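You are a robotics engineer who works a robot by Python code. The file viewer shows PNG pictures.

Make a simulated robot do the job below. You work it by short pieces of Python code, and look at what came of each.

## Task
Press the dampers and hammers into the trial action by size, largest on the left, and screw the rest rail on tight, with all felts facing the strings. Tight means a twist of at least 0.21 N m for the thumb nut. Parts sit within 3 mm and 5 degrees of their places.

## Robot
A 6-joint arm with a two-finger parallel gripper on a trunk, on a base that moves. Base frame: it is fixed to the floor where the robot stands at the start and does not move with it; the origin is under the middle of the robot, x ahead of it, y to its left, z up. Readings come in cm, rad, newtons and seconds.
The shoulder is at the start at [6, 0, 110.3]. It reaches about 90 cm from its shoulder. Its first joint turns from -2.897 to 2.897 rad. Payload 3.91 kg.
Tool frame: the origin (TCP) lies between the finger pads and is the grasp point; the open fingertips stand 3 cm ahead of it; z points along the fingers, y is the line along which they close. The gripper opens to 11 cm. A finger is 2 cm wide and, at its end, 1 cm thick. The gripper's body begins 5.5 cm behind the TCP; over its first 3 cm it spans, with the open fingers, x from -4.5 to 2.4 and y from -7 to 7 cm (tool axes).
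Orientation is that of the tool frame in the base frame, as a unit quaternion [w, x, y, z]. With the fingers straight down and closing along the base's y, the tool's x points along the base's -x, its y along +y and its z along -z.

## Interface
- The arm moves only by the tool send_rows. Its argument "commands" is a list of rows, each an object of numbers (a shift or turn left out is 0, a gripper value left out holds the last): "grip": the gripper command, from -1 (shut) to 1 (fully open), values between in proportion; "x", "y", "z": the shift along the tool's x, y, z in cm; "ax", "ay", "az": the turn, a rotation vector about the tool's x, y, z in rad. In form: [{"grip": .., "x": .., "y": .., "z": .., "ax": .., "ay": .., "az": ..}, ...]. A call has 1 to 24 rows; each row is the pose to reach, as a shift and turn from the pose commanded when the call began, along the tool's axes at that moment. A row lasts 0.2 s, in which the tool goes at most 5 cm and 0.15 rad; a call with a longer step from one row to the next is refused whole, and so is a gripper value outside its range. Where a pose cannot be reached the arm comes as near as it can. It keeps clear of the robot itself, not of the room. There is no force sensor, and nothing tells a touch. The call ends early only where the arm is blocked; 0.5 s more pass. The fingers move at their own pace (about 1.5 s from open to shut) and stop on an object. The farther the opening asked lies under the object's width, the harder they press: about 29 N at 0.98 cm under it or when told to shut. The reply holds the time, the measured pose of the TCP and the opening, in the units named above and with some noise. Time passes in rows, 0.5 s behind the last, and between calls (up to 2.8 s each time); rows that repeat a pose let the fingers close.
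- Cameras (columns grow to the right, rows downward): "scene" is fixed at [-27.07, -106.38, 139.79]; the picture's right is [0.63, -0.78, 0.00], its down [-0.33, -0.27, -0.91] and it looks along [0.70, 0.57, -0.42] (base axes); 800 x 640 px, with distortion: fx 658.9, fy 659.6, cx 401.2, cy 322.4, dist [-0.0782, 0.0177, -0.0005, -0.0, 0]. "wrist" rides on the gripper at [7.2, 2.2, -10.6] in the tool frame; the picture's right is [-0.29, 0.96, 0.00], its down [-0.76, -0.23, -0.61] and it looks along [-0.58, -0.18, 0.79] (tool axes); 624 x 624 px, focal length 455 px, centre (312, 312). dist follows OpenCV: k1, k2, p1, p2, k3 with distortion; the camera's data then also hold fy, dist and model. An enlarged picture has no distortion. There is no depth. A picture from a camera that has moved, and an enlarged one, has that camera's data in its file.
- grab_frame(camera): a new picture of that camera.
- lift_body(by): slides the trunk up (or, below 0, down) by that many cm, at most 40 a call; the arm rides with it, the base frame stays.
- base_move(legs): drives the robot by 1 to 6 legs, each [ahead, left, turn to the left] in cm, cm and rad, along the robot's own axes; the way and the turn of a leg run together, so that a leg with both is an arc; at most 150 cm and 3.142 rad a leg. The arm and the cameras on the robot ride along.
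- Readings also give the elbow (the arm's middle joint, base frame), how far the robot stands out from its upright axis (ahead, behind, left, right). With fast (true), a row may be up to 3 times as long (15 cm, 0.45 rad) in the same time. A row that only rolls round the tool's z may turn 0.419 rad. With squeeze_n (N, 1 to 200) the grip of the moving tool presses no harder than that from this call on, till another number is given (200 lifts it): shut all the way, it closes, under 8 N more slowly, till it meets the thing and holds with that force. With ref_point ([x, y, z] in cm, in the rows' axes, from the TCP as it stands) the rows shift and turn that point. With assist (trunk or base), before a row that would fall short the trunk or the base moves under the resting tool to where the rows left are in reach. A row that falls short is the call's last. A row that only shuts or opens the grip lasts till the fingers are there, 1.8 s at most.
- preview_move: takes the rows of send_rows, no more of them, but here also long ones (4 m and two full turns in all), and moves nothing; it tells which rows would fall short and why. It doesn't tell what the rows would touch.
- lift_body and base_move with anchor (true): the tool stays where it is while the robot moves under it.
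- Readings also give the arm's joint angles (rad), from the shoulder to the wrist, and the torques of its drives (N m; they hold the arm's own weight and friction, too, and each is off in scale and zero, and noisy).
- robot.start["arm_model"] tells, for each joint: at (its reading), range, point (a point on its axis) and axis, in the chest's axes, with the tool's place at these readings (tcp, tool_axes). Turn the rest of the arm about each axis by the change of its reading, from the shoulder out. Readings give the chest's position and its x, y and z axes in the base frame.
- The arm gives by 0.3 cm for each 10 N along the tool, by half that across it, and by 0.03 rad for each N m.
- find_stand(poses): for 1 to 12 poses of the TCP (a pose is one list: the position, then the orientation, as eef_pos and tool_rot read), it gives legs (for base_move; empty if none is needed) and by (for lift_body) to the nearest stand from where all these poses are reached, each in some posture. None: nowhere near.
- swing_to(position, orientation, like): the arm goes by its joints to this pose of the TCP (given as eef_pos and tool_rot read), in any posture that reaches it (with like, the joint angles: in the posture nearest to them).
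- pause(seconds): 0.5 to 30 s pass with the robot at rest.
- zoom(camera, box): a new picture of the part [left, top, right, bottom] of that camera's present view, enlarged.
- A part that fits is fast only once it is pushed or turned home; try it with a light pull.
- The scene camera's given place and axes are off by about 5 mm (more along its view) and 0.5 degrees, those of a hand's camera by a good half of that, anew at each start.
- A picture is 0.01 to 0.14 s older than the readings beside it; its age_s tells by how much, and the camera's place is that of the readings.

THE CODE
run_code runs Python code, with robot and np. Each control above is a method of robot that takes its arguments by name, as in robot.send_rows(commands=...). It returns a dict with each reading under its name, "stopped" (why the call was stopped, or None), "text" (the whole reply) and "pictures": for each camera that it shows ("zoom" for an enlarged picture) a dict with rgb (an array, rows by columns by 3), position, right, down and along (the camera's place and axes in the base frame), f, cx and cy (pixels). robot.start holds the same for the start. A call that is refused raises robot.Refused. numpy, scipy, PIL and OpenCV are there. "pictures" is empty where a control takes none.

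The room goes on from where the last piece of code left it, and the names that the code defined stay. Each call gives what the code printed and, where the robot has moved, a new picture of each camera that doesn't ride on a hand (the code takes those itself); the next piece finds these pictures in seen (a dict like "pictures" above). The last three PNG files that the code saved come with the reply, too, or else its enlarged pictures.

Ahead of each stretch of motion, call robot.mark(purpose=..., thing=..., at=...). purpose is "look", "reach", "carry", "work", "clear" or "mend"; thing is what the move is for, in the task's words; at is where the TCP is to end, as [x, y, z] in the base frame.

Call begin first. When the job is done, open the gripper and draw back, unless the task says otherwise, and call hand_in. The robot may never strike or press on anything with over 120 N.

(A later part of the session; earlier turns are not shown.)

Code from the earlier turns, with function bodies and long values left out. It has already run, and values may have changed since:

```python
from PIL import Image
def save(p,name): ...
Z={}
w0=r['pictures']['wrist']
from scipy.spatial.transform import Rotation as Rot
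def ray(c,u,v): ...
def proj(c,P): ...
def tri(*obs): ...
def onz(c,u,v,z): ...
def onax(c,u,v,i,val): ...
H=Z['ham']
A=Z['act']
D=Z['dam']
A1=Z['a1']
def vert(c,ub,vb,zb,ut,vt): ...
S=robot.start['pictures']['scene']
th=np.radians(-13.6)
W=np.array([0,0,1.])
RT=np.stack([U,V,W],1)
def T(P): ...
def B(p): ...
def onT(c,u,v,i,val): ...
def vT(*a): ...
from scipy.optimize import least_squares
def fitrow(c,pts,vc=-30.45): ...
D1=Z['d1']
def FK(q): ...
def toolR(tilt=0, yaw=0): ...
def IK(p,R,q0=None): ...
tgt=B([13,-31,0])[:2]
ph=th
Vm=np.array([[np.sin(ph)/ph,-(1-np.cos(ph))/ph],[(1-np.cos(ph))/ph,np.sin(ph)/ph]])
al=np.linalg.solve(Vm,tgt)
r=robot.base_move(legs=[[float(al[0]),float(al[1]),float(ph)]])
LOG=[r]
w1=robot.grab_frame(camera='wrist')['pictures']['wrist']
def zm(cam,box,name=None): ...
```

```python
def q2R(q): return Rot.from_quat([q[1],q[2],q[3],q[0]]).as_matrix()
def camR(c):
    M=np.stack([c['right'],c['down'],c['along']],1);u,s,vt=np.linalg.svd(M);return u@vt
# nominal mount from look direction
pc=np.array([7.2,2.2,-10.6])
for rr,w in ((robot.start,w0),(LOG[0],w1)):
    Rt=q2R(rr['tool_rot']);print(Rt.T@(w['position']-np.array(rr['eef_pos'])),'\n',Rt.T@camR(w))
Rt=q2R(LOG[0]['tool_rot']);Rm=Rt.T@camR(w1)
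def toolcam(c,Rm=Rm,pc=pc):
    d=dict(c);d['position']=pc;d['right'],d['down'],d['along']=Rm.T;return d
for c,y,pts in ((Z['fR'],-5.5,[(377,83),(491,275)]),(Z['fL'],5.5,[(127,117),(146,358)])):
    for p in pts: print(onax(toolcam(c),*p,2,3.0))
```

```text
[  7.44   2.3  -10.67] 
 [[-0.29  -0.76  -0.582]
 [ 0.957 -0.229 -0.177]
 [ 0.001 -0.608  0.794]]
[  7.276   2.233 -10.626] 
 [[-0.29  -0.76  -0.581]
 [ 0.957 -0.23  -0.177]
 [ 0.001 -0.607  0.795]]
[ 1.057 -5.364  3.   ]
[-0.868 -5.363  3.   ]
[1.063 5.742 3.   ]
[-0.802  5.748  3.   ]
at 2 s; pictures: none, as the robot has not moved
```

```python
al_=np.array([-0.5818,-0.1770,0.7939]);al_/=np.linalg.norm(al_)
ri_=np.array([-0.2905,0.9569,0.0]);ri_-=al_*(ri_@al_);ri_/=np.linalg.norm(ri_)
Rm=np.stack([ri_,np.cross(al_,ri_),al_],1)
VIEWS={}   # name -> (tool pos, tool R) in table frame from the camera data
def addview(name,c):
    Rt=RT.T@camR(c)@Rm.T;VIEWS[name]=(T(c['position'])-Rt@pc,Rt)
addview('w0',w0);addview('w1',w1)
OBS=[]  # (view, intrinsics dict, point, u, v, sigma px)
def ob(view,c,d,s=1.0):
    k={x:c[x] for x in ('f','cx','cy')}
    for n,p in d.items(): OBS.append((view,k,n,p[0],p[1],s))
ob('S',A1,{f'hole{i}':p for i,p in enumerate([(219,247),(271,276),(324,306),(380,337),(439,370),(500,404),(563,440)])})
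ob('S',A1,{f'wt{i}':p for i,p in enumerate([(380,53),(434,78),(490,104),(548,131),(609,160),(673,189),(739,220)])},1.5)
ob('S',A1,{f'wb{i}':p for i,p in enumerate([(379,178),(433,205),(488,232),(546,262),(606,292),(668,323),(733,356)])},1.5)
ob('S',A1,dict(stL=(84,8),stR=(690,311)),1.5)
ob('S',D1,dict(tabFR=(324,58),tabD=(66,287),nut1=(478,255)),1.5)
ob('S',H,dict(tabH=(543,495),railL=(183,377),railR=(421,586)))
ob('S',H,{f'hr{i}':p for i,p in enumerate([(292,279),(320,297),(349,316),(378,335),(408,354),(440,375),(473,396),(507,419)])})
ob('S',D,{f'dp{i}':p for i,p in enumerate([(136,190),(192,228),(252,269),(316,311),(383,357),(454,405),(529,457),(611,511)])})
ob('w1',Z['w1a'],dict(hole0=(296,262),hole1=(203,291),hole2=(112,319),hole3=(23,346),stL=(440,222),wt0=(362,546),wt1=(268,571),wt2=(176,596),wt3=(85,619),tabNL=(529,39)))
ob('w1',Z['w1a'],dict(wb0=(359,478),wb1=(273,502),wb2=(186,526),wb3=(104,549)),2)
ob('w1',Z['w1b'],dict(hole7=(298,237),hole6=(371,214),hole5=(446,191),hole4=(523,168),hole3=(602,144),stR=(36,318),nut1=(90,358),tabD=(94,146),tabFR=(329,385),wt5=(501,434),wt4=(580,413)))
ob('w1',Z['w1c'],dict(tabH=(58,106),hr7=(164,89),hr6=(265,56)),1.5)
ob('w0',Z['wz1'],dict(railL=(451,110),tabNL=(108,282),hr0=(537,260),hr1=(484,262),hr2=(431,265),hr3=(378,267),hr4=(326,270),hr5=(274,272),hr6=(223,275),hr7=(171,278)))
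ob('T',Z['fR'],{'f|-5.5|1':(377,83),'f|-5.5|-1':(491,275)},3)
ob('T',Z['fL'],{'f|5.5|1':(127,117),'f|5.5|-1':(146,358)},3)
P0=dict(yaw=(0,0.02),vc=(-30.5,3),uh=(63.15,3),zh=(89.8,3),pitch=(3.0,0.05),uw=(70.2,3),zwt=(95.3,3),zwb=(90.5,3),us=(61,3),zs=(97.7,3),ds=(15.2,0.5),
 hu=(59.2,3),hvc=(8.4,3),hz=(83.05,3),hp=(3.63,0.2),hyaw=(0,0.02),du=(59.15,3),dvc=(-69.2,3),dz=(80.6,3),dp=(3.63,0.2),dyaw=(0,0.01),wf=(0.97,0.06),zf=(3.0,0.04),gf=(0.03,0.04))
FREE=dict(tabFR=[73,-50,80],tabD=[59,-53,80],nut1=[68.7,-58.9,80.3],tabH=[59,-8,80],railL=[49.6,16.3,80.8],railR=[48.2,-14.1,80.8],tabNL=[61,-11,80])
SP=T(S['position']);SR=RT.T@camR(S)
SOL={}
def point(n,p):
    def row(u,vc,z,d,yaw,u0=None):
        u0=u if u0 is None else u0
        return np.array([u0+(u-u0)*np.cos(yaw)-d*np.sin(yaw),vc+(u-u0)*np.sin(yaw)+d*np.cos(yaw),z])
    if n in FREE: return p[n]
    if n.startswith('f|'):
        _,y,s=n.split('|');y=float(y);return np.array([float(s)*p['wf'],y+np.sign(y)*p['gf'],p['zf']])
    if n in('stL','stR'): return row(p['us'],p['vc'],p['zs'],p['ds']*(1 if n=='stL' else -1),p['yaw'],p['uh'])
    k=3.5-int(n[-1]);n=n[:-1]
    if n=='hole': return row(p['uh'],p['vc'],p['zh'],k*p['pitch'],p['yaw'])
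    if n=='wt': return row(p['uw'],p['vc'],p['zwt'],k*p['pitch'],p['yaw'],p['uh'])
    if n=='wb': return row(p['uw'],p['vc'],p['zwb'],k*p['pitch'],p['yaw'],p['uh'])
    if n=='hr': return row(p['hu'],p['hvc'],p['hz'],k*p['hp'],p['hyaw'])
    if n=='dp': return row(p['du'],p['dvc'],p['dz'],k*p['dp'],p['dyaw'])
def rv(x): return Rot.from_rotvec(x).as_matrix()
def campose(view,p):
    if view=='S': return SP+SR@p['S'][:3],SR@rv(p['S'][3:])
    cp=pc+p['C'][:3];cR=Rm@rv(p['C'][3:])
    if view=='T': return cp,cR
    t,R=VIEWS[view];t=t+p[view][:3];R=rv(p[view][3:])@R
    return t+R@cp,R@cR
VS={}
def bundle(show=True):
    spec=[(k,np.array([m]),np.array([s])) for k,(m,s) in P0.items()]+[(k,np.array(m,float),np.ones(3)*3) for k,m in FREE.items()]
    spec+=[('S',np.zeros(6),np.array([.5,.5,1,.009,.009,.009])),('C',np.zeros(6),np.array([.3,.3,.3,.005,.005,.005]))]
    spec+=[(k,np.zeros(6),np.array(VS.get(k,[.06]*3+[.0015]*3))) for k in VIEWS]
    m=np.concatenate([s[1] for s in spec]);sg=np.concatenate([s[2] for s in spec])
    def un(x):
        p={};i=0
        for k,a,_ in spec: p[k]=x[i] if len(a)==1 else x[i:i+len(a)];i+=len(a)
        return p
    def res(x):
        p=un(m+x*sg);cs={v:campose(v,p) for v in set(o[0] for o in OBS)};out=[];pp={}
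        for v,k,n,u,w,s in OBS:
            if n not in pp: pp[n]=point(n,p)
            d=(pp[n]-cs[v][0])@cs[v][1];out+=[(k['cx']+k['f']*d[0]/d[2]-u)/s,(k['cy']+k['f']*d[1]/d[2]-w)/s]
        ex=[(p['hp']-p['dp'])/0.002,(p['hz']-p['dz']-2.47)/0.1]
        return np.concatenate([out,ex,x])
    r=least_squares(res,np.zeros(len(m)))
    SOL.clear();SOL.update(un(m+r.x*sg));sd=un(np.sqrt(np.diag(np.linalg.inv(r.jac.T@r.jac)))*sg)
    e=r.fun[:2*len(OBS)].reshape(-1,2)
    print('rms',np.sqrt((e**2).mean()).round(2),[(o[0],o[2],x.round(1).tolist()) for o,x in zip(OBS,e) if np.abs(x).max()>2.2])
    if show:
        for k in SOL: print(k,np.round(SOL[k],4).tolist(),'+-',np.round(sd[k],3).tolist())
bundle()
```

```text
rms 0.38 []
yaw -0.0065 +- 0.002
vc -30.7254 +- 0.108
uh 62.5754 +- 0.139
zh 90.1316 +- 0.176
pitch 3.01 +- 0.01
uw 69.6048 +- 0.141
zwt 95.5724 +- 0.169
zwb 90.865 +- 0.182
us 60.3663 +- 0.119
zs 98.0083 +- 0.16
ds 15.129 +- 0.053
hu 58.7836 +- 0.156
hvc 7.9052 +- 0.108
hz 83.5158 +- 0.189
hp 3.6074 +- 0.011
hyaw -0.0037 +- 0.003
du 58.3221 +- 0.233
dvc -69.3176 +- 0.24
dz 81.0571 +- 0.2
dp 3.6075 +- 0.011
dyaw -0.0079 +- 0.003
wf 0.9438 +- 0.014
zf 3.0009 +- 0.04
gf 0.0295 +- 0.037
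tabFR [72.4691, -49.9952, 80.129] +- [0.193, 0.171, 0.22]
tabD [59.2346, -53.1972, 80.2005] +- [0.179, 0.175, 0.209]
nut1 [67.5943, -59.3582, 80.9874] +- [0.192, 0.193, 0.215]
tabH [58.6541, -8.1352, 80.2961] +- [0.164, 0.117, 0.213]
railL [49.1904, 15.8253, 81.3145] +- [0.162, 0.122, 0.202]
railR [48.0303, -13.9165, 80.9547] +- [1.217, 2.338, 1.452]
tabNL [60.7166, -11.4489, 80.0678] +- [0.168, 0.108, 0.257]
S [-0.3317, -0.2417, -0.0119, -0.0016, 0.0007, 0.0059] +- [0.257, 0.3, 0.359, 0.002, 0.002, 0.003]
C [-0.1065, -0.2251, 0.0725, -0.001, 0.0013, 0.0015] +- [0.068, 0.045, 0.101, 0.003, 0.003, 0.002]
w0 [-0.0041, 0.0062, -0.0048, 0.0002, 0.0001, -0.0] +- [0.056, 0.059, 0.058, 0.001, 0.001, 0.001]
w1 [0.0093, -0.0092, -0.0001, -0.0004, -0.0002, 0.0007] +- [0.056, 0.058, 0.058, 0.001, 0.001, 0.001]
at 2 s; pictures: none, as the robot has not moved
```

```python
from scipy.spatial.transform import Slerp
def meas(r): return T(r['eef_pos']),RT.T@q2R(r['tool_rot'])
CMD=[VIEWS['w1'][0].copy(),VIEWS['w1'][1].copy()]
CMD[0]=(CMD[0]+meas(LOG[0])[0])/2
CMD[1]=toolR(0,-0.238-th)
def g2c(gap): return float(np.clip(gap/5.5-1,-1,1))
def plan(wps,vmax=22,acc=45,wmax=0.65,start=None):
    """wps: list of dict(p,R=None,r=blend radius,v=speed limit on the way to it,gap=None). returns samples each 0.2 s"""
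    p0,R0=start if start else CMD
    Ps=[np.array(p0,float)];Rs=[R0]
    for w in wps: Ps.append(np.array(w['p'],float));Rs.append(w.get('R',Rs[-1]))
    n=len(wps);L=[max(np.linalg.norm(Ps[i+1]-Ps[i]),1e-6) for i in range(n)]
    ss=np.concatenate([np.linspace(i,i+1,200,endpoint=False) for i in range(n)]+[[n]])
    lin=lambda s:Ps[min(int(s),n-1)]+(s-min(int(s),n-1))*(Ps[min(int(s),n-1)+1]-Ps[min(int(s),n-1)])
    pts=np.array([lin(s) for s in ss])
    for i in range(1,n):
        rr=wps[i-1].get('r',0)
        if rr>0:
            a=min(rr/L[i-1],0.5 if i>1 else 0.95);b=min(rr/L[i],0.5 if i<n-1 else 0.95)
            A_,C_=lin(i-a),lin(i+b)
            for j in np.where((ss>i-a)&(ss<i+b))[0]:
                t=0.5*(ss[j]-i+a)/a if ss[j]<i else 0.5+0.5*(ss[j]-i)/b
                pts[j]=(1-t)**2*A_+2*t*(1-t)*Ps[i]+t*t*C_
    sl=Slerp(np.arange(n+1),Rot.from_matrix(np.array(Rs)));rot=sl(ss)
    dl=np.linalg.norm(np.diff(pts,axis=0),axis=1);da=(rot[:-1].inv()*rot[1:]).magnitude()
    ds=np.maximum(np.maximum(dl,da*vmax/wmax),1e-7)
    vl=np.array([wps[min(int(s),n-1)].get('v',vmax) for s in ss],float);vl[0]=0;vl[-1]=0
    for j in range(1,len(vl)): vl[j]=min(vl[j],np.sqrt(vl[j-1]**2+2*acc*ds[j-1]))
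    for j in range(len(vl)-2,-1,-1): vl[j]=min(vl[j],np.sqrt(vl[j+1]**2+2*acc*ds[j]))
    t=np.concatenate([[0],np.cumsum(2*ds/(vl[:-1]+vl[1:]))]);N=max(1,int(np.ceil(t[-1]/0.2-1e-6)))
    out=[]
    for k in range(1,N+1):
        tk=t[-1]*k/N;s=min(np.interp(tk,t,ss),n)
        p=np.array([np.interp(tk,t,pts[:,a]) for a in range(3)])
        out.append([p,sl([s]).as_matrix()[0],wps[min(int(s-1e-9),n-1)].get('gap')])
    return out
def torows(sm):
    rows=[]
    for p,R,g in sm:
        d=CMD[1].T@(p-CMD[0]);a=Rot.from_matrix(CMD[1].T@R).as_rotvec()
        row=dict(zip(['x','y','z','ax','ay','az'],[round(float(x),5) for x in (*d,*a)]))
        if g is not None: row['grip']=g2c(g)
        rows.append(row)
    return rows
HIST=[]
def send(sm,quiet=False,**kw):
    for k in range(0,len(sm),24):
        part=sm[k:k+24];r=robot.send_rows(commands=torows(part),**kw)
        CMD[0],CMD[1]=np.array(part[-1][0]),part[-1][1]
        p,R=meas(r);HIST.append((CMD[0].copy(),CMD[1].copy(),r))
        if not quiet: print('t',r['t'],'rows',len(part),'cmd',CMD[0],'err',p-CMD[0],'rot mrad',(1000*Rot.from_matrix(R@CMD[1].T).as_rotvec()).round(1),'gap',r['finger_gap'],'tq',r['joint torques'])
        if r['stopped']: print('STOPPED',r['text']);raise RuntimeError('stopped')
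    return r
def go(wps,**kw):
    pk={k:kw.pop(k) for k in ('vmax','acc','wmax') if k in kw}
    return send(plan(wps,**pk),**kw)
def mark(purpose,thing,p): robot.mark(purpose=purpose,thing=thing,at=[round(float(x),2) for x in B(p)])
def wrist(name,sv=True):
    c=robot.grab_frame(camera='wrist')['pictures']['wrist'];Z[name]=c
    Rt=RT.T@camR(c)@Rm.T;tp=T(c['position'])-Rt@pc
    print(name,'cam-derived err',tp-CMD[0],(1000*Rot.from_matrix(Rt@CMD[1].T).as_rotvec()).round(1))
    if sv: save(c,name+'.png')
    return c
YAW=-0.0065
RD=toolR(np.radians(25),YAW);zd=RD[:,2]
bc=point('dp3',SOL)+[0,0,4.25]
pre=bc-(2.2+6)*zd
sm=plan([dict(p=pre,R=RD,gap=2.8)]);print(len(sm))
print(robot.preview_move(commands=torows(sm))['text'])
mark('reach','largest damper',bc-2.2*zd)
r=send(sm);print(r['text'])
w2=wrist('w2');addview('w2',w2)
```

```text
16
every row is in reach
t 6.6 rows 16 cmd [ 54.871 -67.491  92.739] err [0.233 0.048 0.071] rot mrad [ 2.7 -0.   0.1] gap 2.75 tq [1.49, -19.47, 0.41, -4.75, 0.19, -0.06, 0.0]
t: 6.6
eef_pos: [37.7, -78.51, 92.81]
tool_rot: [0.215, 0.119, 0.969, -0.025]
finger_gap: 2.75
joint angles: [0.925, 0.806, 0.0, 1.569, 0.649, 0.593, -1.433]
joint torques: [1.49, -19.47, 0.41, -4.75, 0.19, -0.06, 0.0]
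elbow: [20.49, -57.24, 137.59]
joints allow a turn about the tool's z of: [4.363, -1.571]
trunk travel left (down, up): [-54.3, 4.7]
robot x, y, heading: [5.15, -33.52, -0.238]
stands out: [44.2, 29.6, 29.6, 41.9]
chest position: [5.27, -33.69, 110.35]
chest axes: [[0.972, -0.235, -0.0005], [0.235, 0.972, 0.0005], [0.0003, -0.0006, 1.0]]
w2 cam-derived err [ 0.167 -0.159 -0.04 ] [ 2.9 -0.9  1.9]
at 7 s; pictures: scene, w2.png
```

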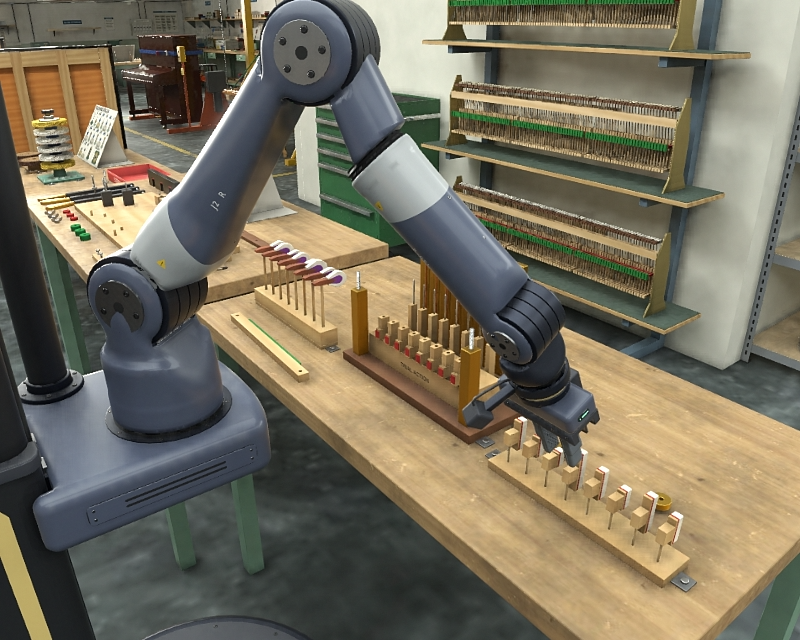

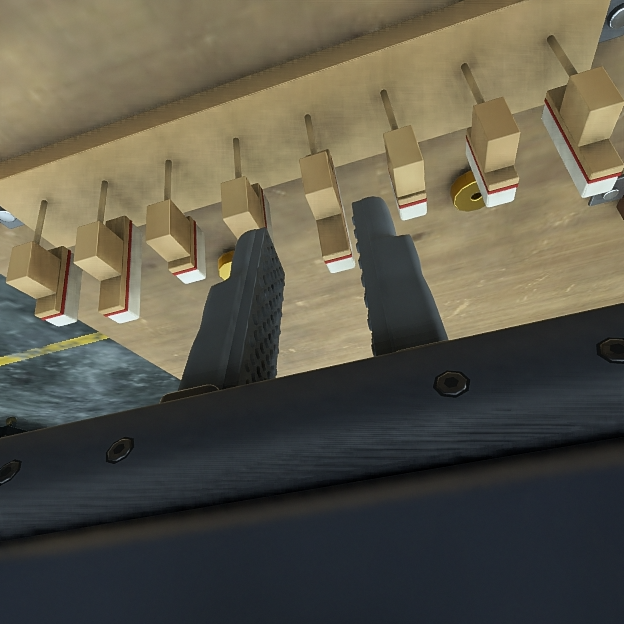

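```python
zm('wrist',[215,95,435,315],'w2a')
zm('wrist',[404,0,624,220],'w2b')
zm('wrist',[0,130,220,350],'w2c')
```

```text
at 7 s; pictures: w2a.png, w2b.png, w2c.png
```

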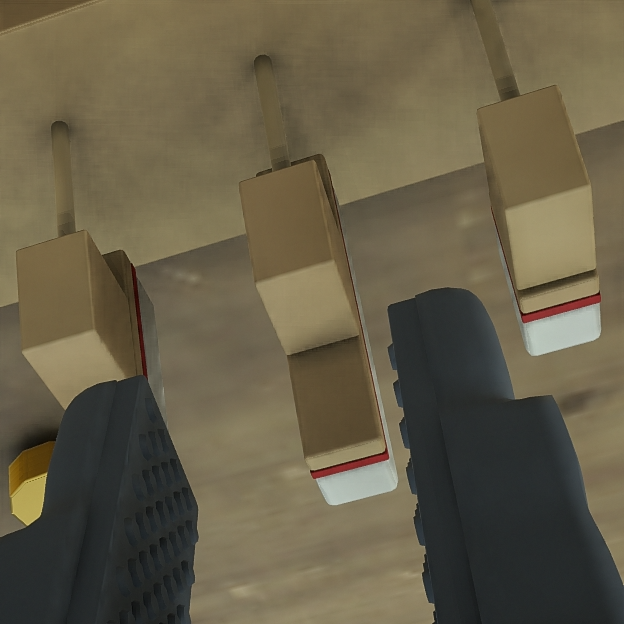

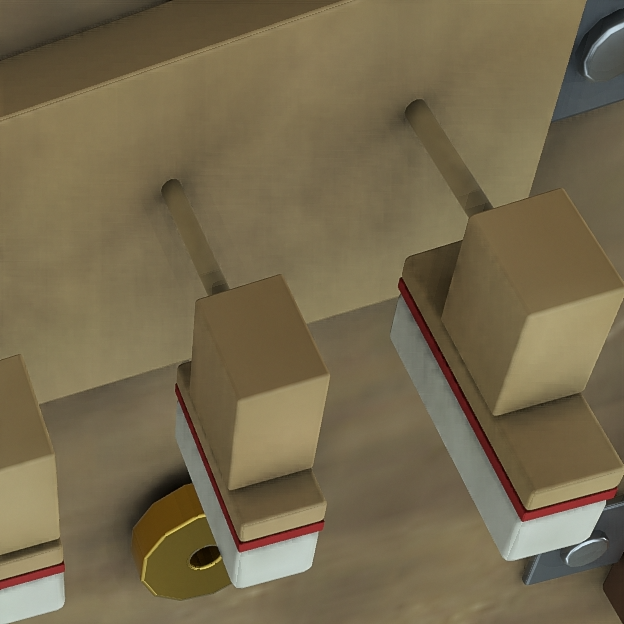

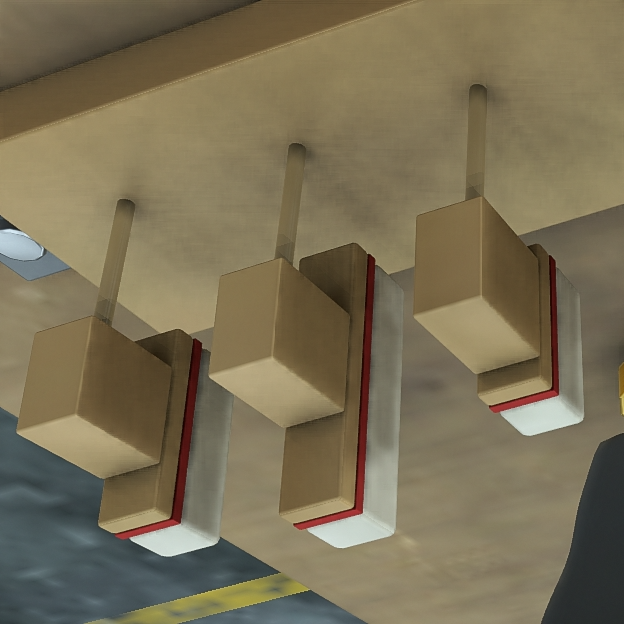

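```python
zm('scene',[490,370,640,505],'g2')
```

```text
at 7 s; pictures: g2.png
```

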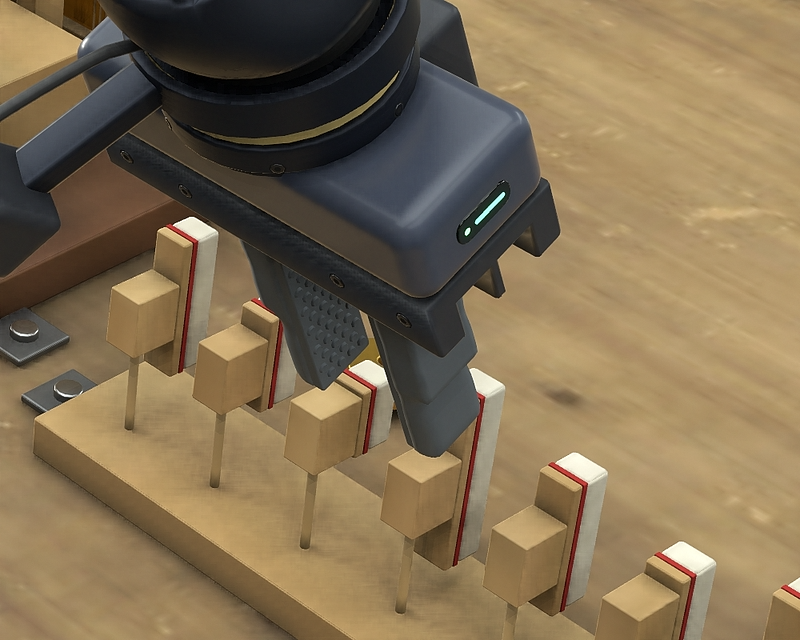

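```python
P0.update(bu=(0.9,0.3),bf=(0.9,0.3),bw=(0.65,0.2),bz0=(3.1,0.5),bz1=(5.3,0.5),pitch=(3.0,0.003),hp=(3.6,0.01))
_point=point
def point(n,p):
    if n.startswith('b|'):
        _,i,k=n.split('|');c=_point('dp'+i,p);s=1 if k[-1]=='+' else -1
        d=np.array([p['bf'] if k[0]=='f' else -p['bu'],s*p['bw'],p['bz0'] if k[0]=='b' else p['bz1']])
        return c+rv([0,0,p['dyaw']])@d
    return _point(n,p)
def blk(i,*pts): return {f'b|{i}|{k}':p for k,p in zip(['b-','b+','t-','t+','f-','f+'],pts) if p}
ob('w2',Z['w2a'],dict(dp3=(262,63),dp4=(60,129)),2);ob('w2',Z['w2b'],dict(dp0=(416,110),dp1=(172,189),tabFR=(587,551)),2);ob('w2',Z['w2c'],dict(dp5=(478,91),dp6=(297,150),dp7=(126,205)),2)
ob('w2',Z['w2a'],blk(3,(239,181),(315,160),(256,284),(333,260),(288,355),(358,335)),2)
ob('w2',Z['w2b'],{**blk(0,(469,216),(562,188),(527,315),(623,287),(492,415),(584,392)),**blk(1,(196,299),(281,274),(238,399),(329,374),(229,489),(312,469))},2)
ob('w2',Z['w2c'],{**blk(5,(417,215),(483,196),(414,313),(481,295),(478,374),(539,355)),**blk(6,(218,277),(280,257),(208,376),(272,357),(287,427),(345,410)),**blk(7,(34,333),(92,315),(17,432),(76,414),(105,478),(160,463))},2)
ob('S',D1,{**blk(0,(151,250),(116,227),(157,183),(123,160),(209,158),(176,138)),**blk(1,(263,323),(227,298),(270,255),(233,231),(323,228),(288,207)),**blk(2,(381,401),(343,373),(390,331),(350,306),(443,303),(405,280)),**blk(3,(508,483),(467,454),(518,412),(476,386),(571,384),(532,357))},2)
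ob('T',Z['w2a'],{'f|-1.38|1':(143,376),'f|-1.38|-1':(198,510),'f|1.38|1':(388,305)},2.5)
VS.update(w0=[.1]*3+[.0015]*3,w1=[.1]*3+[.0015]*3,w2=[.1]*3+[.0015]*3)
bundle()
print('tool at w2',VIEWS['w2'][0]+SOL['w2'][:3]-CMD[0])
```

```text
rms 0.54 []
yaw -0.007 +- 0.002
vc -30.7338 +- 0.081
uh 62.6855 +- 0.1
zh 90.4441 +- 0.1
pitch 3.0016 +- 0.003
uw 69.6664 +- 0.099
zwt 95.9181 +- 0.102
zwb 91.2431 +- 0.107
us 60.4226 +- 0.091
zs 98.2826 +- 0.1
ds 15.1014 +- 0.027
hu 58.9781 +- 0.126
hvc 7.8077 +- 0.097
hz 83.8014 +- 0.112
hp 3.6008 +- 0.006
hyaw -0.0042 +- 0.002
du 58.5298 +- 0.112
dvc -69.2161 +- 0.083
dz 81.3392 +- 0.108
dp 3.6006 +- 0.006
dyaw -0.0075 +- 0.002
wf 0.9603 +- 0.011
zf 3.0025 +- 0.039
gf 0.0773 +- 0.02
bu 0.7117 +- 0.022
bf 1.0686 +- 0.023
bw 0.5724 +- 0.005
bz0 3.2122 +- 0.024
bz1 5.138 +- 0.024
tabFR [72.616, -49.9883, 80.5898] +- [0.134, 0.097, 0.124]
tabD [59.4069, -53.1746, 80.5324] +- [0.125, 0.094, 0.12]
nut1 [67.7322, -59.3253, 81.3926] +- [0.135, 0.099, 0.126]
tabH [58.8615, -8.2147, 80.6014] +- [0.13, 0.111, 0.132]
railL [49.4303, 15.7384, 81.5111] +- [0.14, 0.111, 0.134]
railR [48.2744, -13.9288, 81.1423] +- [1.227, 2.335, 1.436]
tabNL [60.9185, -11.525, 80.3969] +- [0.127, 0.098, 0.185]
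S [-0.6036, 0.0316, 0.1748, 0.0034, 0.0039, -0.0001] +- [0.211, 0.224, 0.164, 0.002, 0.002, 0.002]
C [0.0565, -0.162, 0.0293, -0.0092, 0.0005, 0.0028] +- [0.046, 0.032, 0.072, 0.003, 0.002, 0.001]
w0 [-0.005, -0.0466, -0.0291, -0.0003, 0.0001, -0.0] +- [0.086, 0.084, 0.088, 0.001, 0.001, 0.001]
w1 [-0.0024, -0.0269, 0.0343, 0.0002, 0.0002, 0.0012] +- [0.075, 0.074, 0.075, 0.001, 0.001, 0.001]
w2 [0.03, 0.0609, -0.0126, 0.0001, -0.0013, -0.0007] +- [0.088, 0.081, 0.076, 0.001, 0.001, 0.001]
tool at w2 [ 0.197 -0.098 -0.053]
at 7 s; pictures: none, as the robot has not moved
```

```python
OFFD=np.array([0.2,-0.1,-0.05])
def dgrasp(i): return point(f'dp{i}',SOL)+[0.03,0,4.18]-2.2*zd-OFFD
g=dgrasp(3)
mark('reach','largest damper',g)
sm=plan([dict(p=g+[-1.2,0,3.0],r=2,v=12),dict(p=g,v=7)])
sm.append([g,RD,0.0])
r=send(sm)
w3=wrist('w3',False)
zm('wrist',[215,130,415,330],'w3a')
zm('scene',[520,425,640,525],'g3')
```

```text
t 8.7 rows 6 cmd [ 57.444 -67.31   87.563] err [ 0.047 -0.133  0.047] rot mrad [5.9 2.3 2.8] gap 1.15 tq [1.09, -20.62, 0.31, -4.49, 0.24, -0.1, -0.08]
w3 cam-derived err [-0.039  0.024  0.004] [3.8 2.8 3.5]
at 9 s; pictures: scene, w3a.png, g3.png
```

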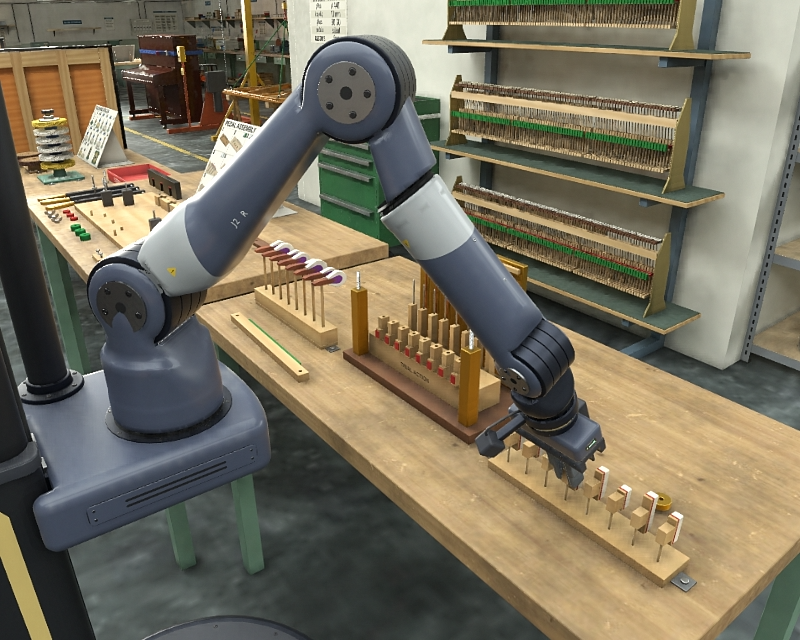

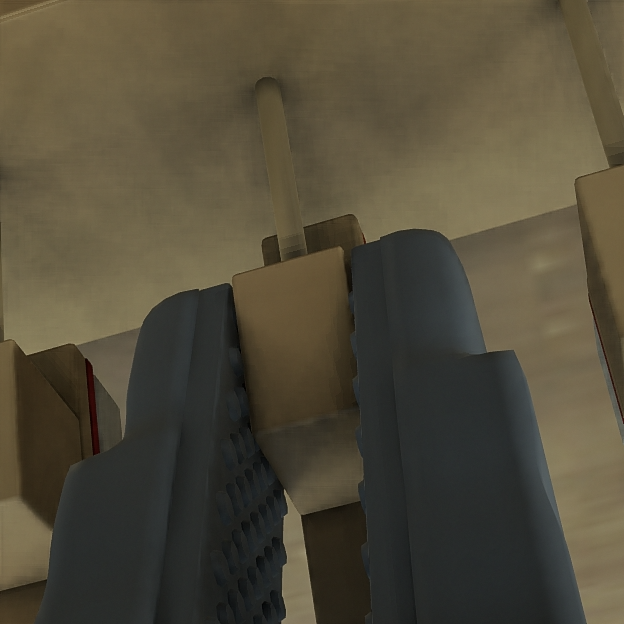

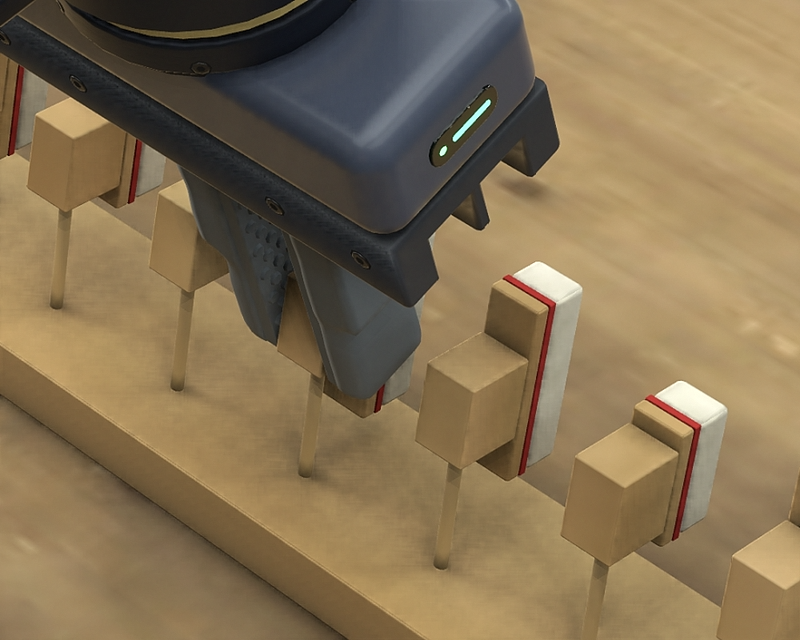

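```python
def cal(c,view):
    p,R=campose(view,SOL);d={k:c[k] for k in ('f','cx','cy','rgb') if k in c};d['position']=p;d['right'],d['down'],d['along']=R.T;return d
def crop(c,box,k,name):
    im=Image.fromarray(c['rgb']).crop(box);im=im.resize((im.width*k,im.height*k),Image.BICUBIC);im.save(name+'.png')
    d=dict(c);d['rgb']=np.array(im);d['f']=c['f']*k;d['cx']=(c['cx']-box[0]+0.5)*k-0.5;d['cy']=(c['cy']-box[1]+0.5)*k-0.5;return d
cb=crop(w1,(290,260,390,340),8,'cb')
zm('scene',[410,220,470,270],'bar')
```

```text
at 9 s; pictures: cb.png, bar.png
```

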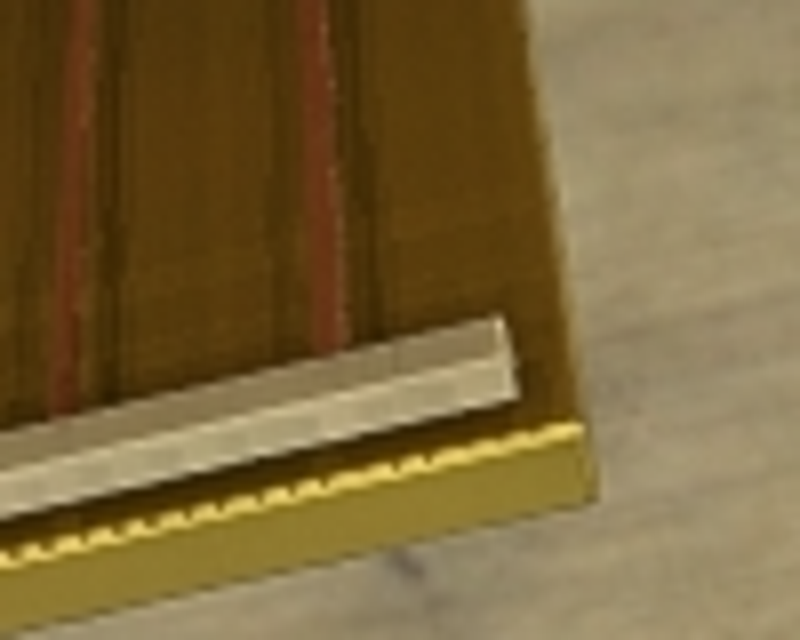

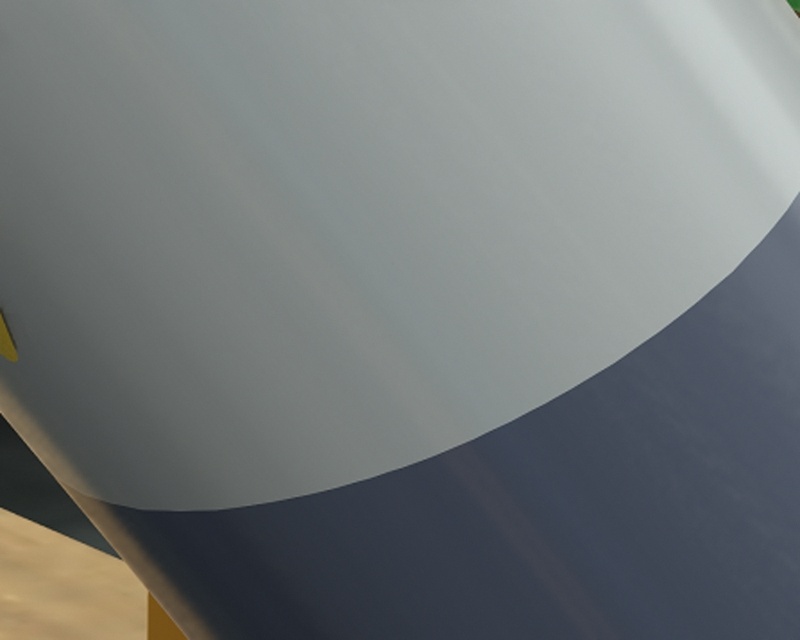

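```python
cS=lambda c:cal(c,'S')
print('bar top',tri((cal(cb,'w1'),507,354),(cS(A),333,50)))
print('bar bot',tri((cal(cb,'w1'),502,315),(cS(A),333,60)))
print('frame',tri((cal(cb,'w1'),586,424),(cS(A),334,38)))
print('string0',onax(cal(cb,'w1'),332,350,1,-20.3), onax(cal(Z['w1a'],'w1'),385,620,1,-20.3))
print('string0 scene',onax(cS(A1),446,100,1,-20.3))
# felt extents of damper 0
for nm,p in dict(feltend=(259,87),feltbot=(246,247)).items(): print(nm,onax(cS(D1),*p,1,point('dp0',SOL)[1]-0.6)-point('dp0',SOL))
addview('w3',w3)
ob('w3',Z['w3a'],dict(dp3=(268,88)),2)
G3=Z['g3']
print('corner b-',tri((cal(Z['w3a'],'T'),232,276),(cal(Z['w3a'],'T'),232,276.1))[1])
SOL['w3']=np.zeros(6)
for nm,p in {'b-':(232,276),'b+':(342,246),'t-':(252,433),'t+':(361,404),'f-':(302,517)}.items():
    print(nm,proj(cal(Z['w3a'],'w3'),point('b|3|'+nm,SOL)),p)
print(proj(cal(Z['w3a'],'w3'),point('dp3',SOL)))
```

```text
bar top (array([ 72.563, -18.455, 103.881]), [0.038, 0.038])
bar bot (array([ 72.578, -18.46 , 103.161]), [0.031, 0.031])
frame (array([ 73.192, -17.809, 104.493]), [0.012, 0.012])
string0 [ 72.513 -20.3   103.093] [ 72.413 -20.3    95.964]
string0 scene [ 72.731 -20.3    93.458]
feltend [ 2.607 -0.6    6.519]
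feltbot [ 2.7   -0.6    1.865]
corner b- [0.0, 0.0]
b- [227.775 295.385] (232, 276)
b+ [332.631 265.929] (342, 246)
t- [248.002 448.659] (252, 433)
t+ [360.019 419.475] (361, 404)
f- [295.804 529.89 ] (302, 517)
[263.7   106.615]
at 9 s; pictures: none, as the robot has not moved
```

```python
ob('w3',Z['w3a'],blk(3,(232,276),(342,246),(252,433),(361,404),(302,517)),2.5)
ob('w3',Z['w3a'],{'b|2|b-':(574,179),'b|4|b+':(14,339)},2.5)
VS['w3']=[.1]*3+[.0015]*3
bundle(False)
print({k:np.round(SOL[k],3).tolist() for k in ('uw','vc','zwt','du','dvc','dz','C','bu','bf')})
t3=VIEWS['w3'][0]+SOL['w3'][:3];R3=rv(SOL['w3'][3:])@VIEWS['w3'][1]
mouth=R3.T@(point('dp3',SOL)+[0,0,SOL['bz0']]-t3);print('tool-cmd',t3-CMD[0],'mouth in tool',mouth)
def dhover(k,h=0.45): return point(f'wt{k}',SOL)+[0,0,h+0.05]-RD@MOUTH
MOUTH=mouth*[1,0,1]
def dcarry(k,off=np.zeros(3)):
    g=CMD[0].copy();hv_=dhover(k)+off
    return plan([dict(p=g+[0,0,4.5],r=1.8,v=12),dict(p=[60,min(g[1]+9,-53),105.8],r=7),dict(p=[hv_[0]-2.2,hv_[1]-3.5,104.6],r=3),dict(p=[hv_[0]-0.3,hv_[1],hv_[2]+2.4],r=1.2,v=12),dict(p=hv_,v=6)])
sm=dcarry(0,np.array([-0.1,0,0]))
print(np.array([s[0] for s in sm]))
mark('carry','largest damper',sm[-1][0]-[0,0,2.2])
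r=send(sm)
w4=wrist('w4')
c=zm('wrist',[235,110,375,250],'w4a')
zm('scene',[385,250,465,320],'g4')
```

```text
rms 0.56 []
{'uw': 69.604, 'vc': -30.715, 'zwt': 95.888, 'du': 58.449, 'dvc': -69.178, 'dz': 81.314, 'C': [0.036, -0.158, 0.032, -0.008, -0.0, 0.003], 'bu': 0.706, 'bf': 1.074}
tool-cmd [ 0.066 -0.049  0.041] mouth in tool [ 0.429 -0.027  3.196]
[[ 57.444 -67.31   88.455]
 [ 57.449 -67.292  90.741]
 [ 57.659 -66.553  93.193]
 [ 58.273 -64.39   96.52 ]
 [ 58.947 -62.017 100.14 ]
 [ 59.693 -59.105 103.298]
 [ 60.532 -55.265 105.166]
 [ 61.358 -50.998 105.546]
 [ 62.158 -46.695 105.397]
 [ 62.957 -42.391 105.247]
 [ 63.756 -38.087 105.098]
 [ 64.556 -33.784 104.948]
 [ 65.355 -29.48  104.799]
 [ 66.126 -25.487 104.599]
 [ 66.873 -23.067 103.893]
 [ 67.778 -21.251 102.643]
 [ 68.329 -20.355 101.423]
 [ 68.52  -20.256 100.254]
 [ 68.619 -20.256  99.466]]
t 13.6 rows 19 cmd [ 68.619 -20.256  99.466] err [ 0.001 -0.182  0.134] rot mrad [ 0.8 -0.3 -0.4] gap 1.15 tq [0.89, -17.27, 0.3, -5.55, -0.19, -0.41, -0.08]
w4 cam-derived err [-0.027 -0.228  0.252] [-0.8 -0.   0.9]
at 14 s; pictures: scene, w4.png, w4a.png, g4.png
```

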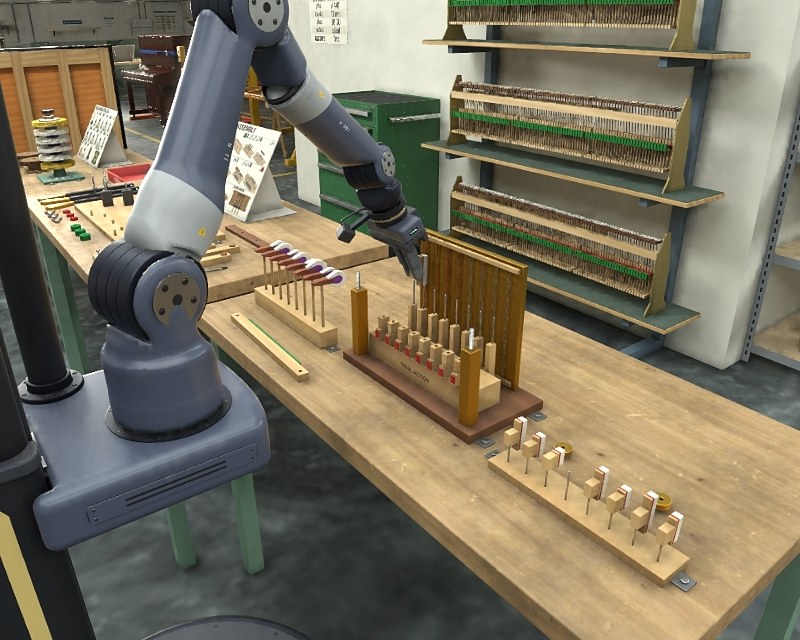

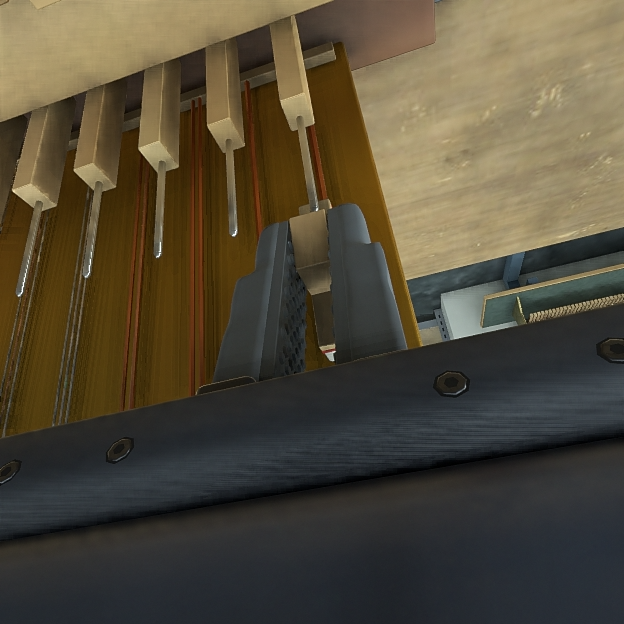

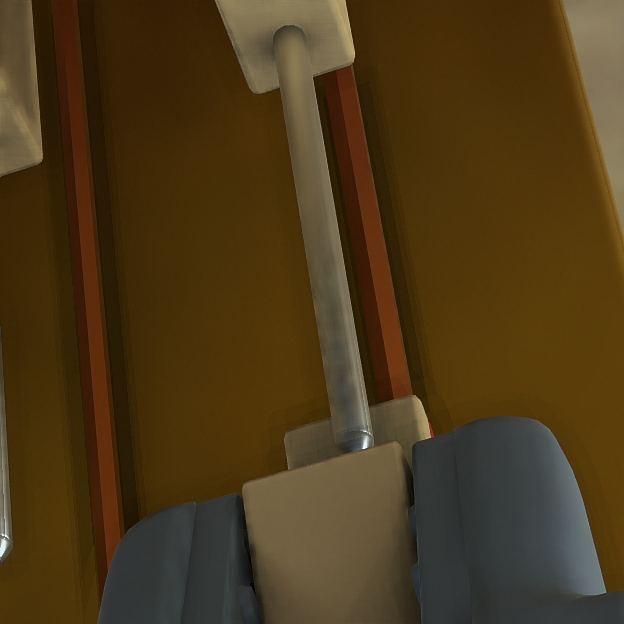

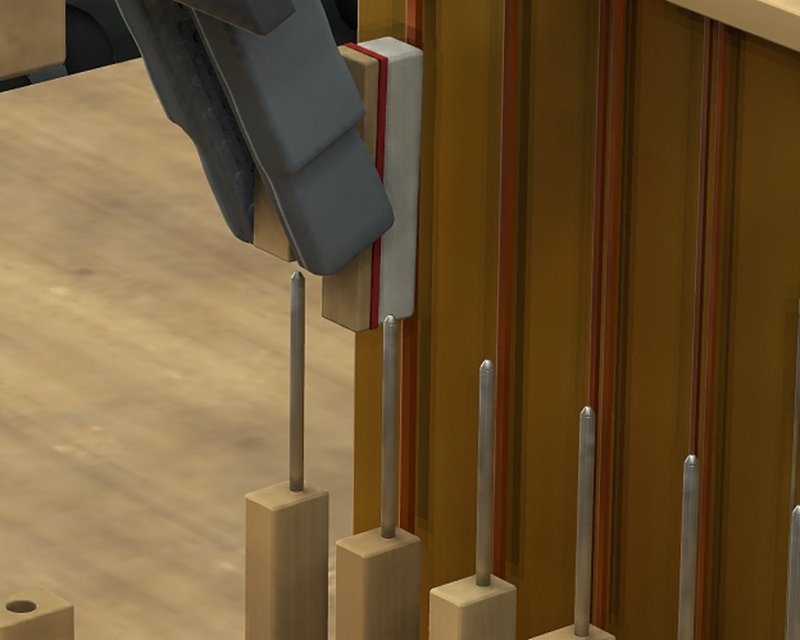

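```python
zm('wrist',[0,90,260,350],'w4b')
zm('scene',[398,255,438,290],'g4b')
```

```text
at 14 s; pictures: w4b.png, g4b.png
```

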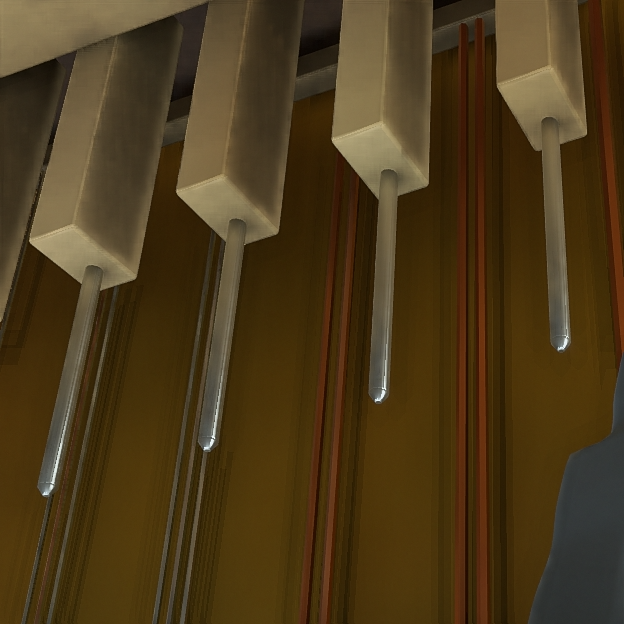

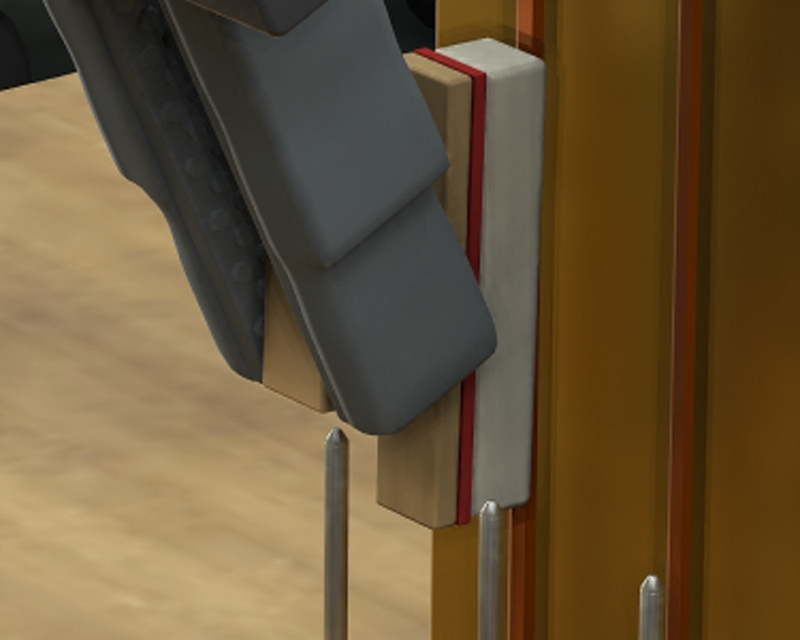

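```python
addview('w4',w4);VS['w4']=[.1]*3+[.0015]*3
ob('w4',Z['w4b'],dict(wt1=(562,349),wt2=(379,401),wt3=(206,449),wt4=(46,495),wb1=(550,123),wb2=(389,175),wb3=(237,225),wb4=(93,271)),1.2)
ob('w4',Z['w4a'],dict(wb0=(290,36)),2)
ob('S',Z['g4'],dict(wt0=(298,272),wt1=(390,316),wt2=(487,361),wt3=(587,407),wt4=(692,456),wb0=(296,488),wb1=(389,535),wb2=(484,583)),1.5)
bundle(False)
print({k:np.round(SOL[k],3).tolist() for k in ('uw','vc','zwt','zwb','yaw','uh','zh','du','dvc','dz','C','bu','bf')})
# stripe position from the rack pictures
for c,i,a,b in ((D1,0,(228,101),(211,269)),(D1,1,(340,199),(324,315)),(D1,2,(458,291),(447,372)),(D1,3,(597,302),(564,517)),(D1,4,(730,412),(701,573)),(Z['d2'],5,(335,196),(320,286)),(Z['d2'],6,(479,231),(441,409)),(Z['d2'],7,(615,345),(584,473))):
    o=point(f'dp{i}',SOL);print(i,onax(cS(c),*a,1,o[1]-0.6)-o,onax(cS(c),*b,1,o[1]-0.6)-o)
```

```text
rms 0.56 []
{'uw': 69.534, 'vc': -30.747, 'zwt': 95.95, 'zwb': 91.219, 'yaw': -0.007, 'uh': 62.546, 'zh': 90.473, 'du': 58.421, 'dvc': -69.168, 'dz': 81.338, 'C': [0.016, -0.15, 0.019, -0.007, -0.001, 0.002], 'bu': 0.698, 'bf': 1.08}
0 [ 1.544 -0.6    6.55 ] [ 1.479 -0.6    1.746]
1 [ 1.556 -0.6    5.743] [ 1.42  -0.6    2.529]
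2 [ 1.529 -0.6    5.256] [ 1.49  -0.6    3.031]
3 [ 1.587 -0.6    7.031] [ 1.483 -0.6    1.241]
4 [ 1.587 -0.6    6.305] [ 1.464 -0.6    2.08 ]
5 [ 1.411 -0.6    5.551] [ 1.471 -0.6    2.768]
6 [ 1.534 -0.6    6.834] [ 1.458 -0.6    1.536]
7 [ 1.541 -0.6    6.009] [ 1.464 -0.6    2.286]
at 14 s; pictures: none, as the robot has not moved
```

```python
HL={0:2.40,1:1.61,2:1.11,3:2.89,4:2.11,5:1.39,6:2.65,7:1.86}
def dpt(n,i):
    h=(SOL['bz1']-SOL['bz0']);bw=SOL['bw']
    return np.array({'b-':[-.70,-bw,0],'b+':[-.70,bw,0],'t-':[-.70,-bw,h],'t+':[-.70,bw,h],'f-':[1.08,-bw,h],'f+':[1.08,bw,h],'st':[1.505,-0.6,h/2-0.03+HL[i]],'sb':[1.505,-0.6,h/2-0.03-HL[i]]}[n])
def pj(k,cp,cR,P):
    d=(P-cp)@cR;return np.array([k['cx']+k['f']*d[0]/d[2],k['cy']+k['f']*d[1]/d[2]])
def lfit(wobs,sobs,part,p0,toolprior=None,rprior=(0.01,0.03,0.015)):
    """wobs/sobs: list of (picture, {name:(u,v)}); names starting with '.' ride on the part; '|name' is a point on the vertical line through it"""
    t0,R0=toolprior if toolprior else (CMD[0],CMD[1])
    sp,sR=campose('S',SOL);cp,cR=campose('T',SOL);Ry=rv([0,0,SOL['yaw']])
    def un(x): return t0+x[:3],rv(x[3:6])@R0,p0+x[6:9],rv(x[9:12])@Ry
    def res(x):
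        t,R,q,Q=un(x);out=[]
        for obs,(a,b) in ((wobs,(t+R@cp,R@cR)),(sobs,(sp+sR@np.array([x[12],x[13],0]),sR))):
            for c,d in obs:
                for n,p in d.items():
                    ln=n[0]=='|';n=n.lstrip('|').rstrip("'")
                    P=q+Q@part(n[1:]) if n[0]=='.' else point(n,SOL)
                    e=pj(c,a,b,P)-p
                    if ln:
                        dd=pj(c,a,b,P+(Q[:,2] if n[0]=='.' else W))-pj(c,a,b,P);dd/=np.linalg.norm(dd);e=np.array([e[0]*dd[1]-e[1]*dd[0],0])
                    out+=list(e/1.5)
        return np.concatenate([out,x[:3]/0.15,x[3:6]/0.004,x[6:9]/1.0,x[9:12]/np.array(rprior),x[12:14]/0.03])
    r=least_squares(res,np.zeros(14));t,R,q,Q=un(r.x);sd=np.sqrt(np.diag(np.linalg.inv(r.jac.T@r.jac)))
    print('res',(r.fun[:-14]*1.5).round(1).tolist())
    print('tool-cmd',t-CMD[0],(1000*Rot.from_matrix(R@CMD[1].T).as_rotvec()).round(1),'part-target',q-p0,'+-',sd[6:9],'rot',(1000*r.x[9:12]).round(0),'in tool',R.T@(q-t))
    return q-p0,t-CMD[0],R.T@(q-t),r.x[9:12]
e=lfit([(Z['w4b'],dict(wt1=(562,349),wt2=(379,401),wt3=(206,449),wt4=(46,495),wb1=(550,123),wb2=(389,175))),(Z['w4a'],{'wb0':(290,36),'|wt0':(351,425),'.b-':(242,484),'.b+':(402,441)})],
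 [(Z['g4b'],{'wt0':(337,429),'wt1':(490,502),'wt2':(651,577),'.b+':(262,383),'.b-':(329,413),'.st':(479,73),'.sb':(463,524)})],lambda n:dpt(n,3),point('wt0',SOL))
```

```text
res [-1.2, -0.8, -1.2, -0.8, 0.6, -0.1, -0.1, -0.4, -1.0, 0.0, -0.9, 0.4, -0.4, -0.1, 2.2, 0.0, 4.0, 0.8, -4.0, 0.5, -0.6, 0.5, 1.4, -0.5, 1.2, -0.8, 3.9, 0.6, -4.1, -1.9, -1.6, 2.5, -0.1, 0.2]
tool-cmd [ 0.062 -0.2    0.133] [-1.2  2.8 -3.2] part-target [-0.056 -0.143  0.627] +- [0.017 0.013 0.015] rot [ 8. 16. 11.] in tool [0.48  0.032 3.108]
at 14 s; pictures: none, as the robot has not moved
```

```python
_dpt=dpt
def dpt(n,i):
    p=_dpt(n,i).copy()
    if n[0]=='b': p[1]=np.sign(p[1])*0.6
    return p
p=CMD[0]+[0.055,0.143,-0.45]
mark('work','largest damper',p-[0,0,1.9])
r=send([[CMD[0]+[0.045,0.12,-0.2],RD,None],[p,RD,None]])
w5=wrist('w5',False)
zm('wrist',[235,110,375,250],'w5a')
zm('scene',[398,255,438,290],'g5')
```

```text
t 14.3 rows 2 cmd [ 68.674 -20.113  99.016] err [-0.007 -0.18  -0.136] rot mrad [ 0.4 -0.3  1.6] gap 1.15 tq [0.9, -17.27, 0.31, -5.49, -0.13, -0.52, -0.06]
w5 cam-derived err [-0.127 -0.187  0.027] [0.2 1.2 0. ]
at 14 s; pictures: scene, w5a.png, g5.png
```

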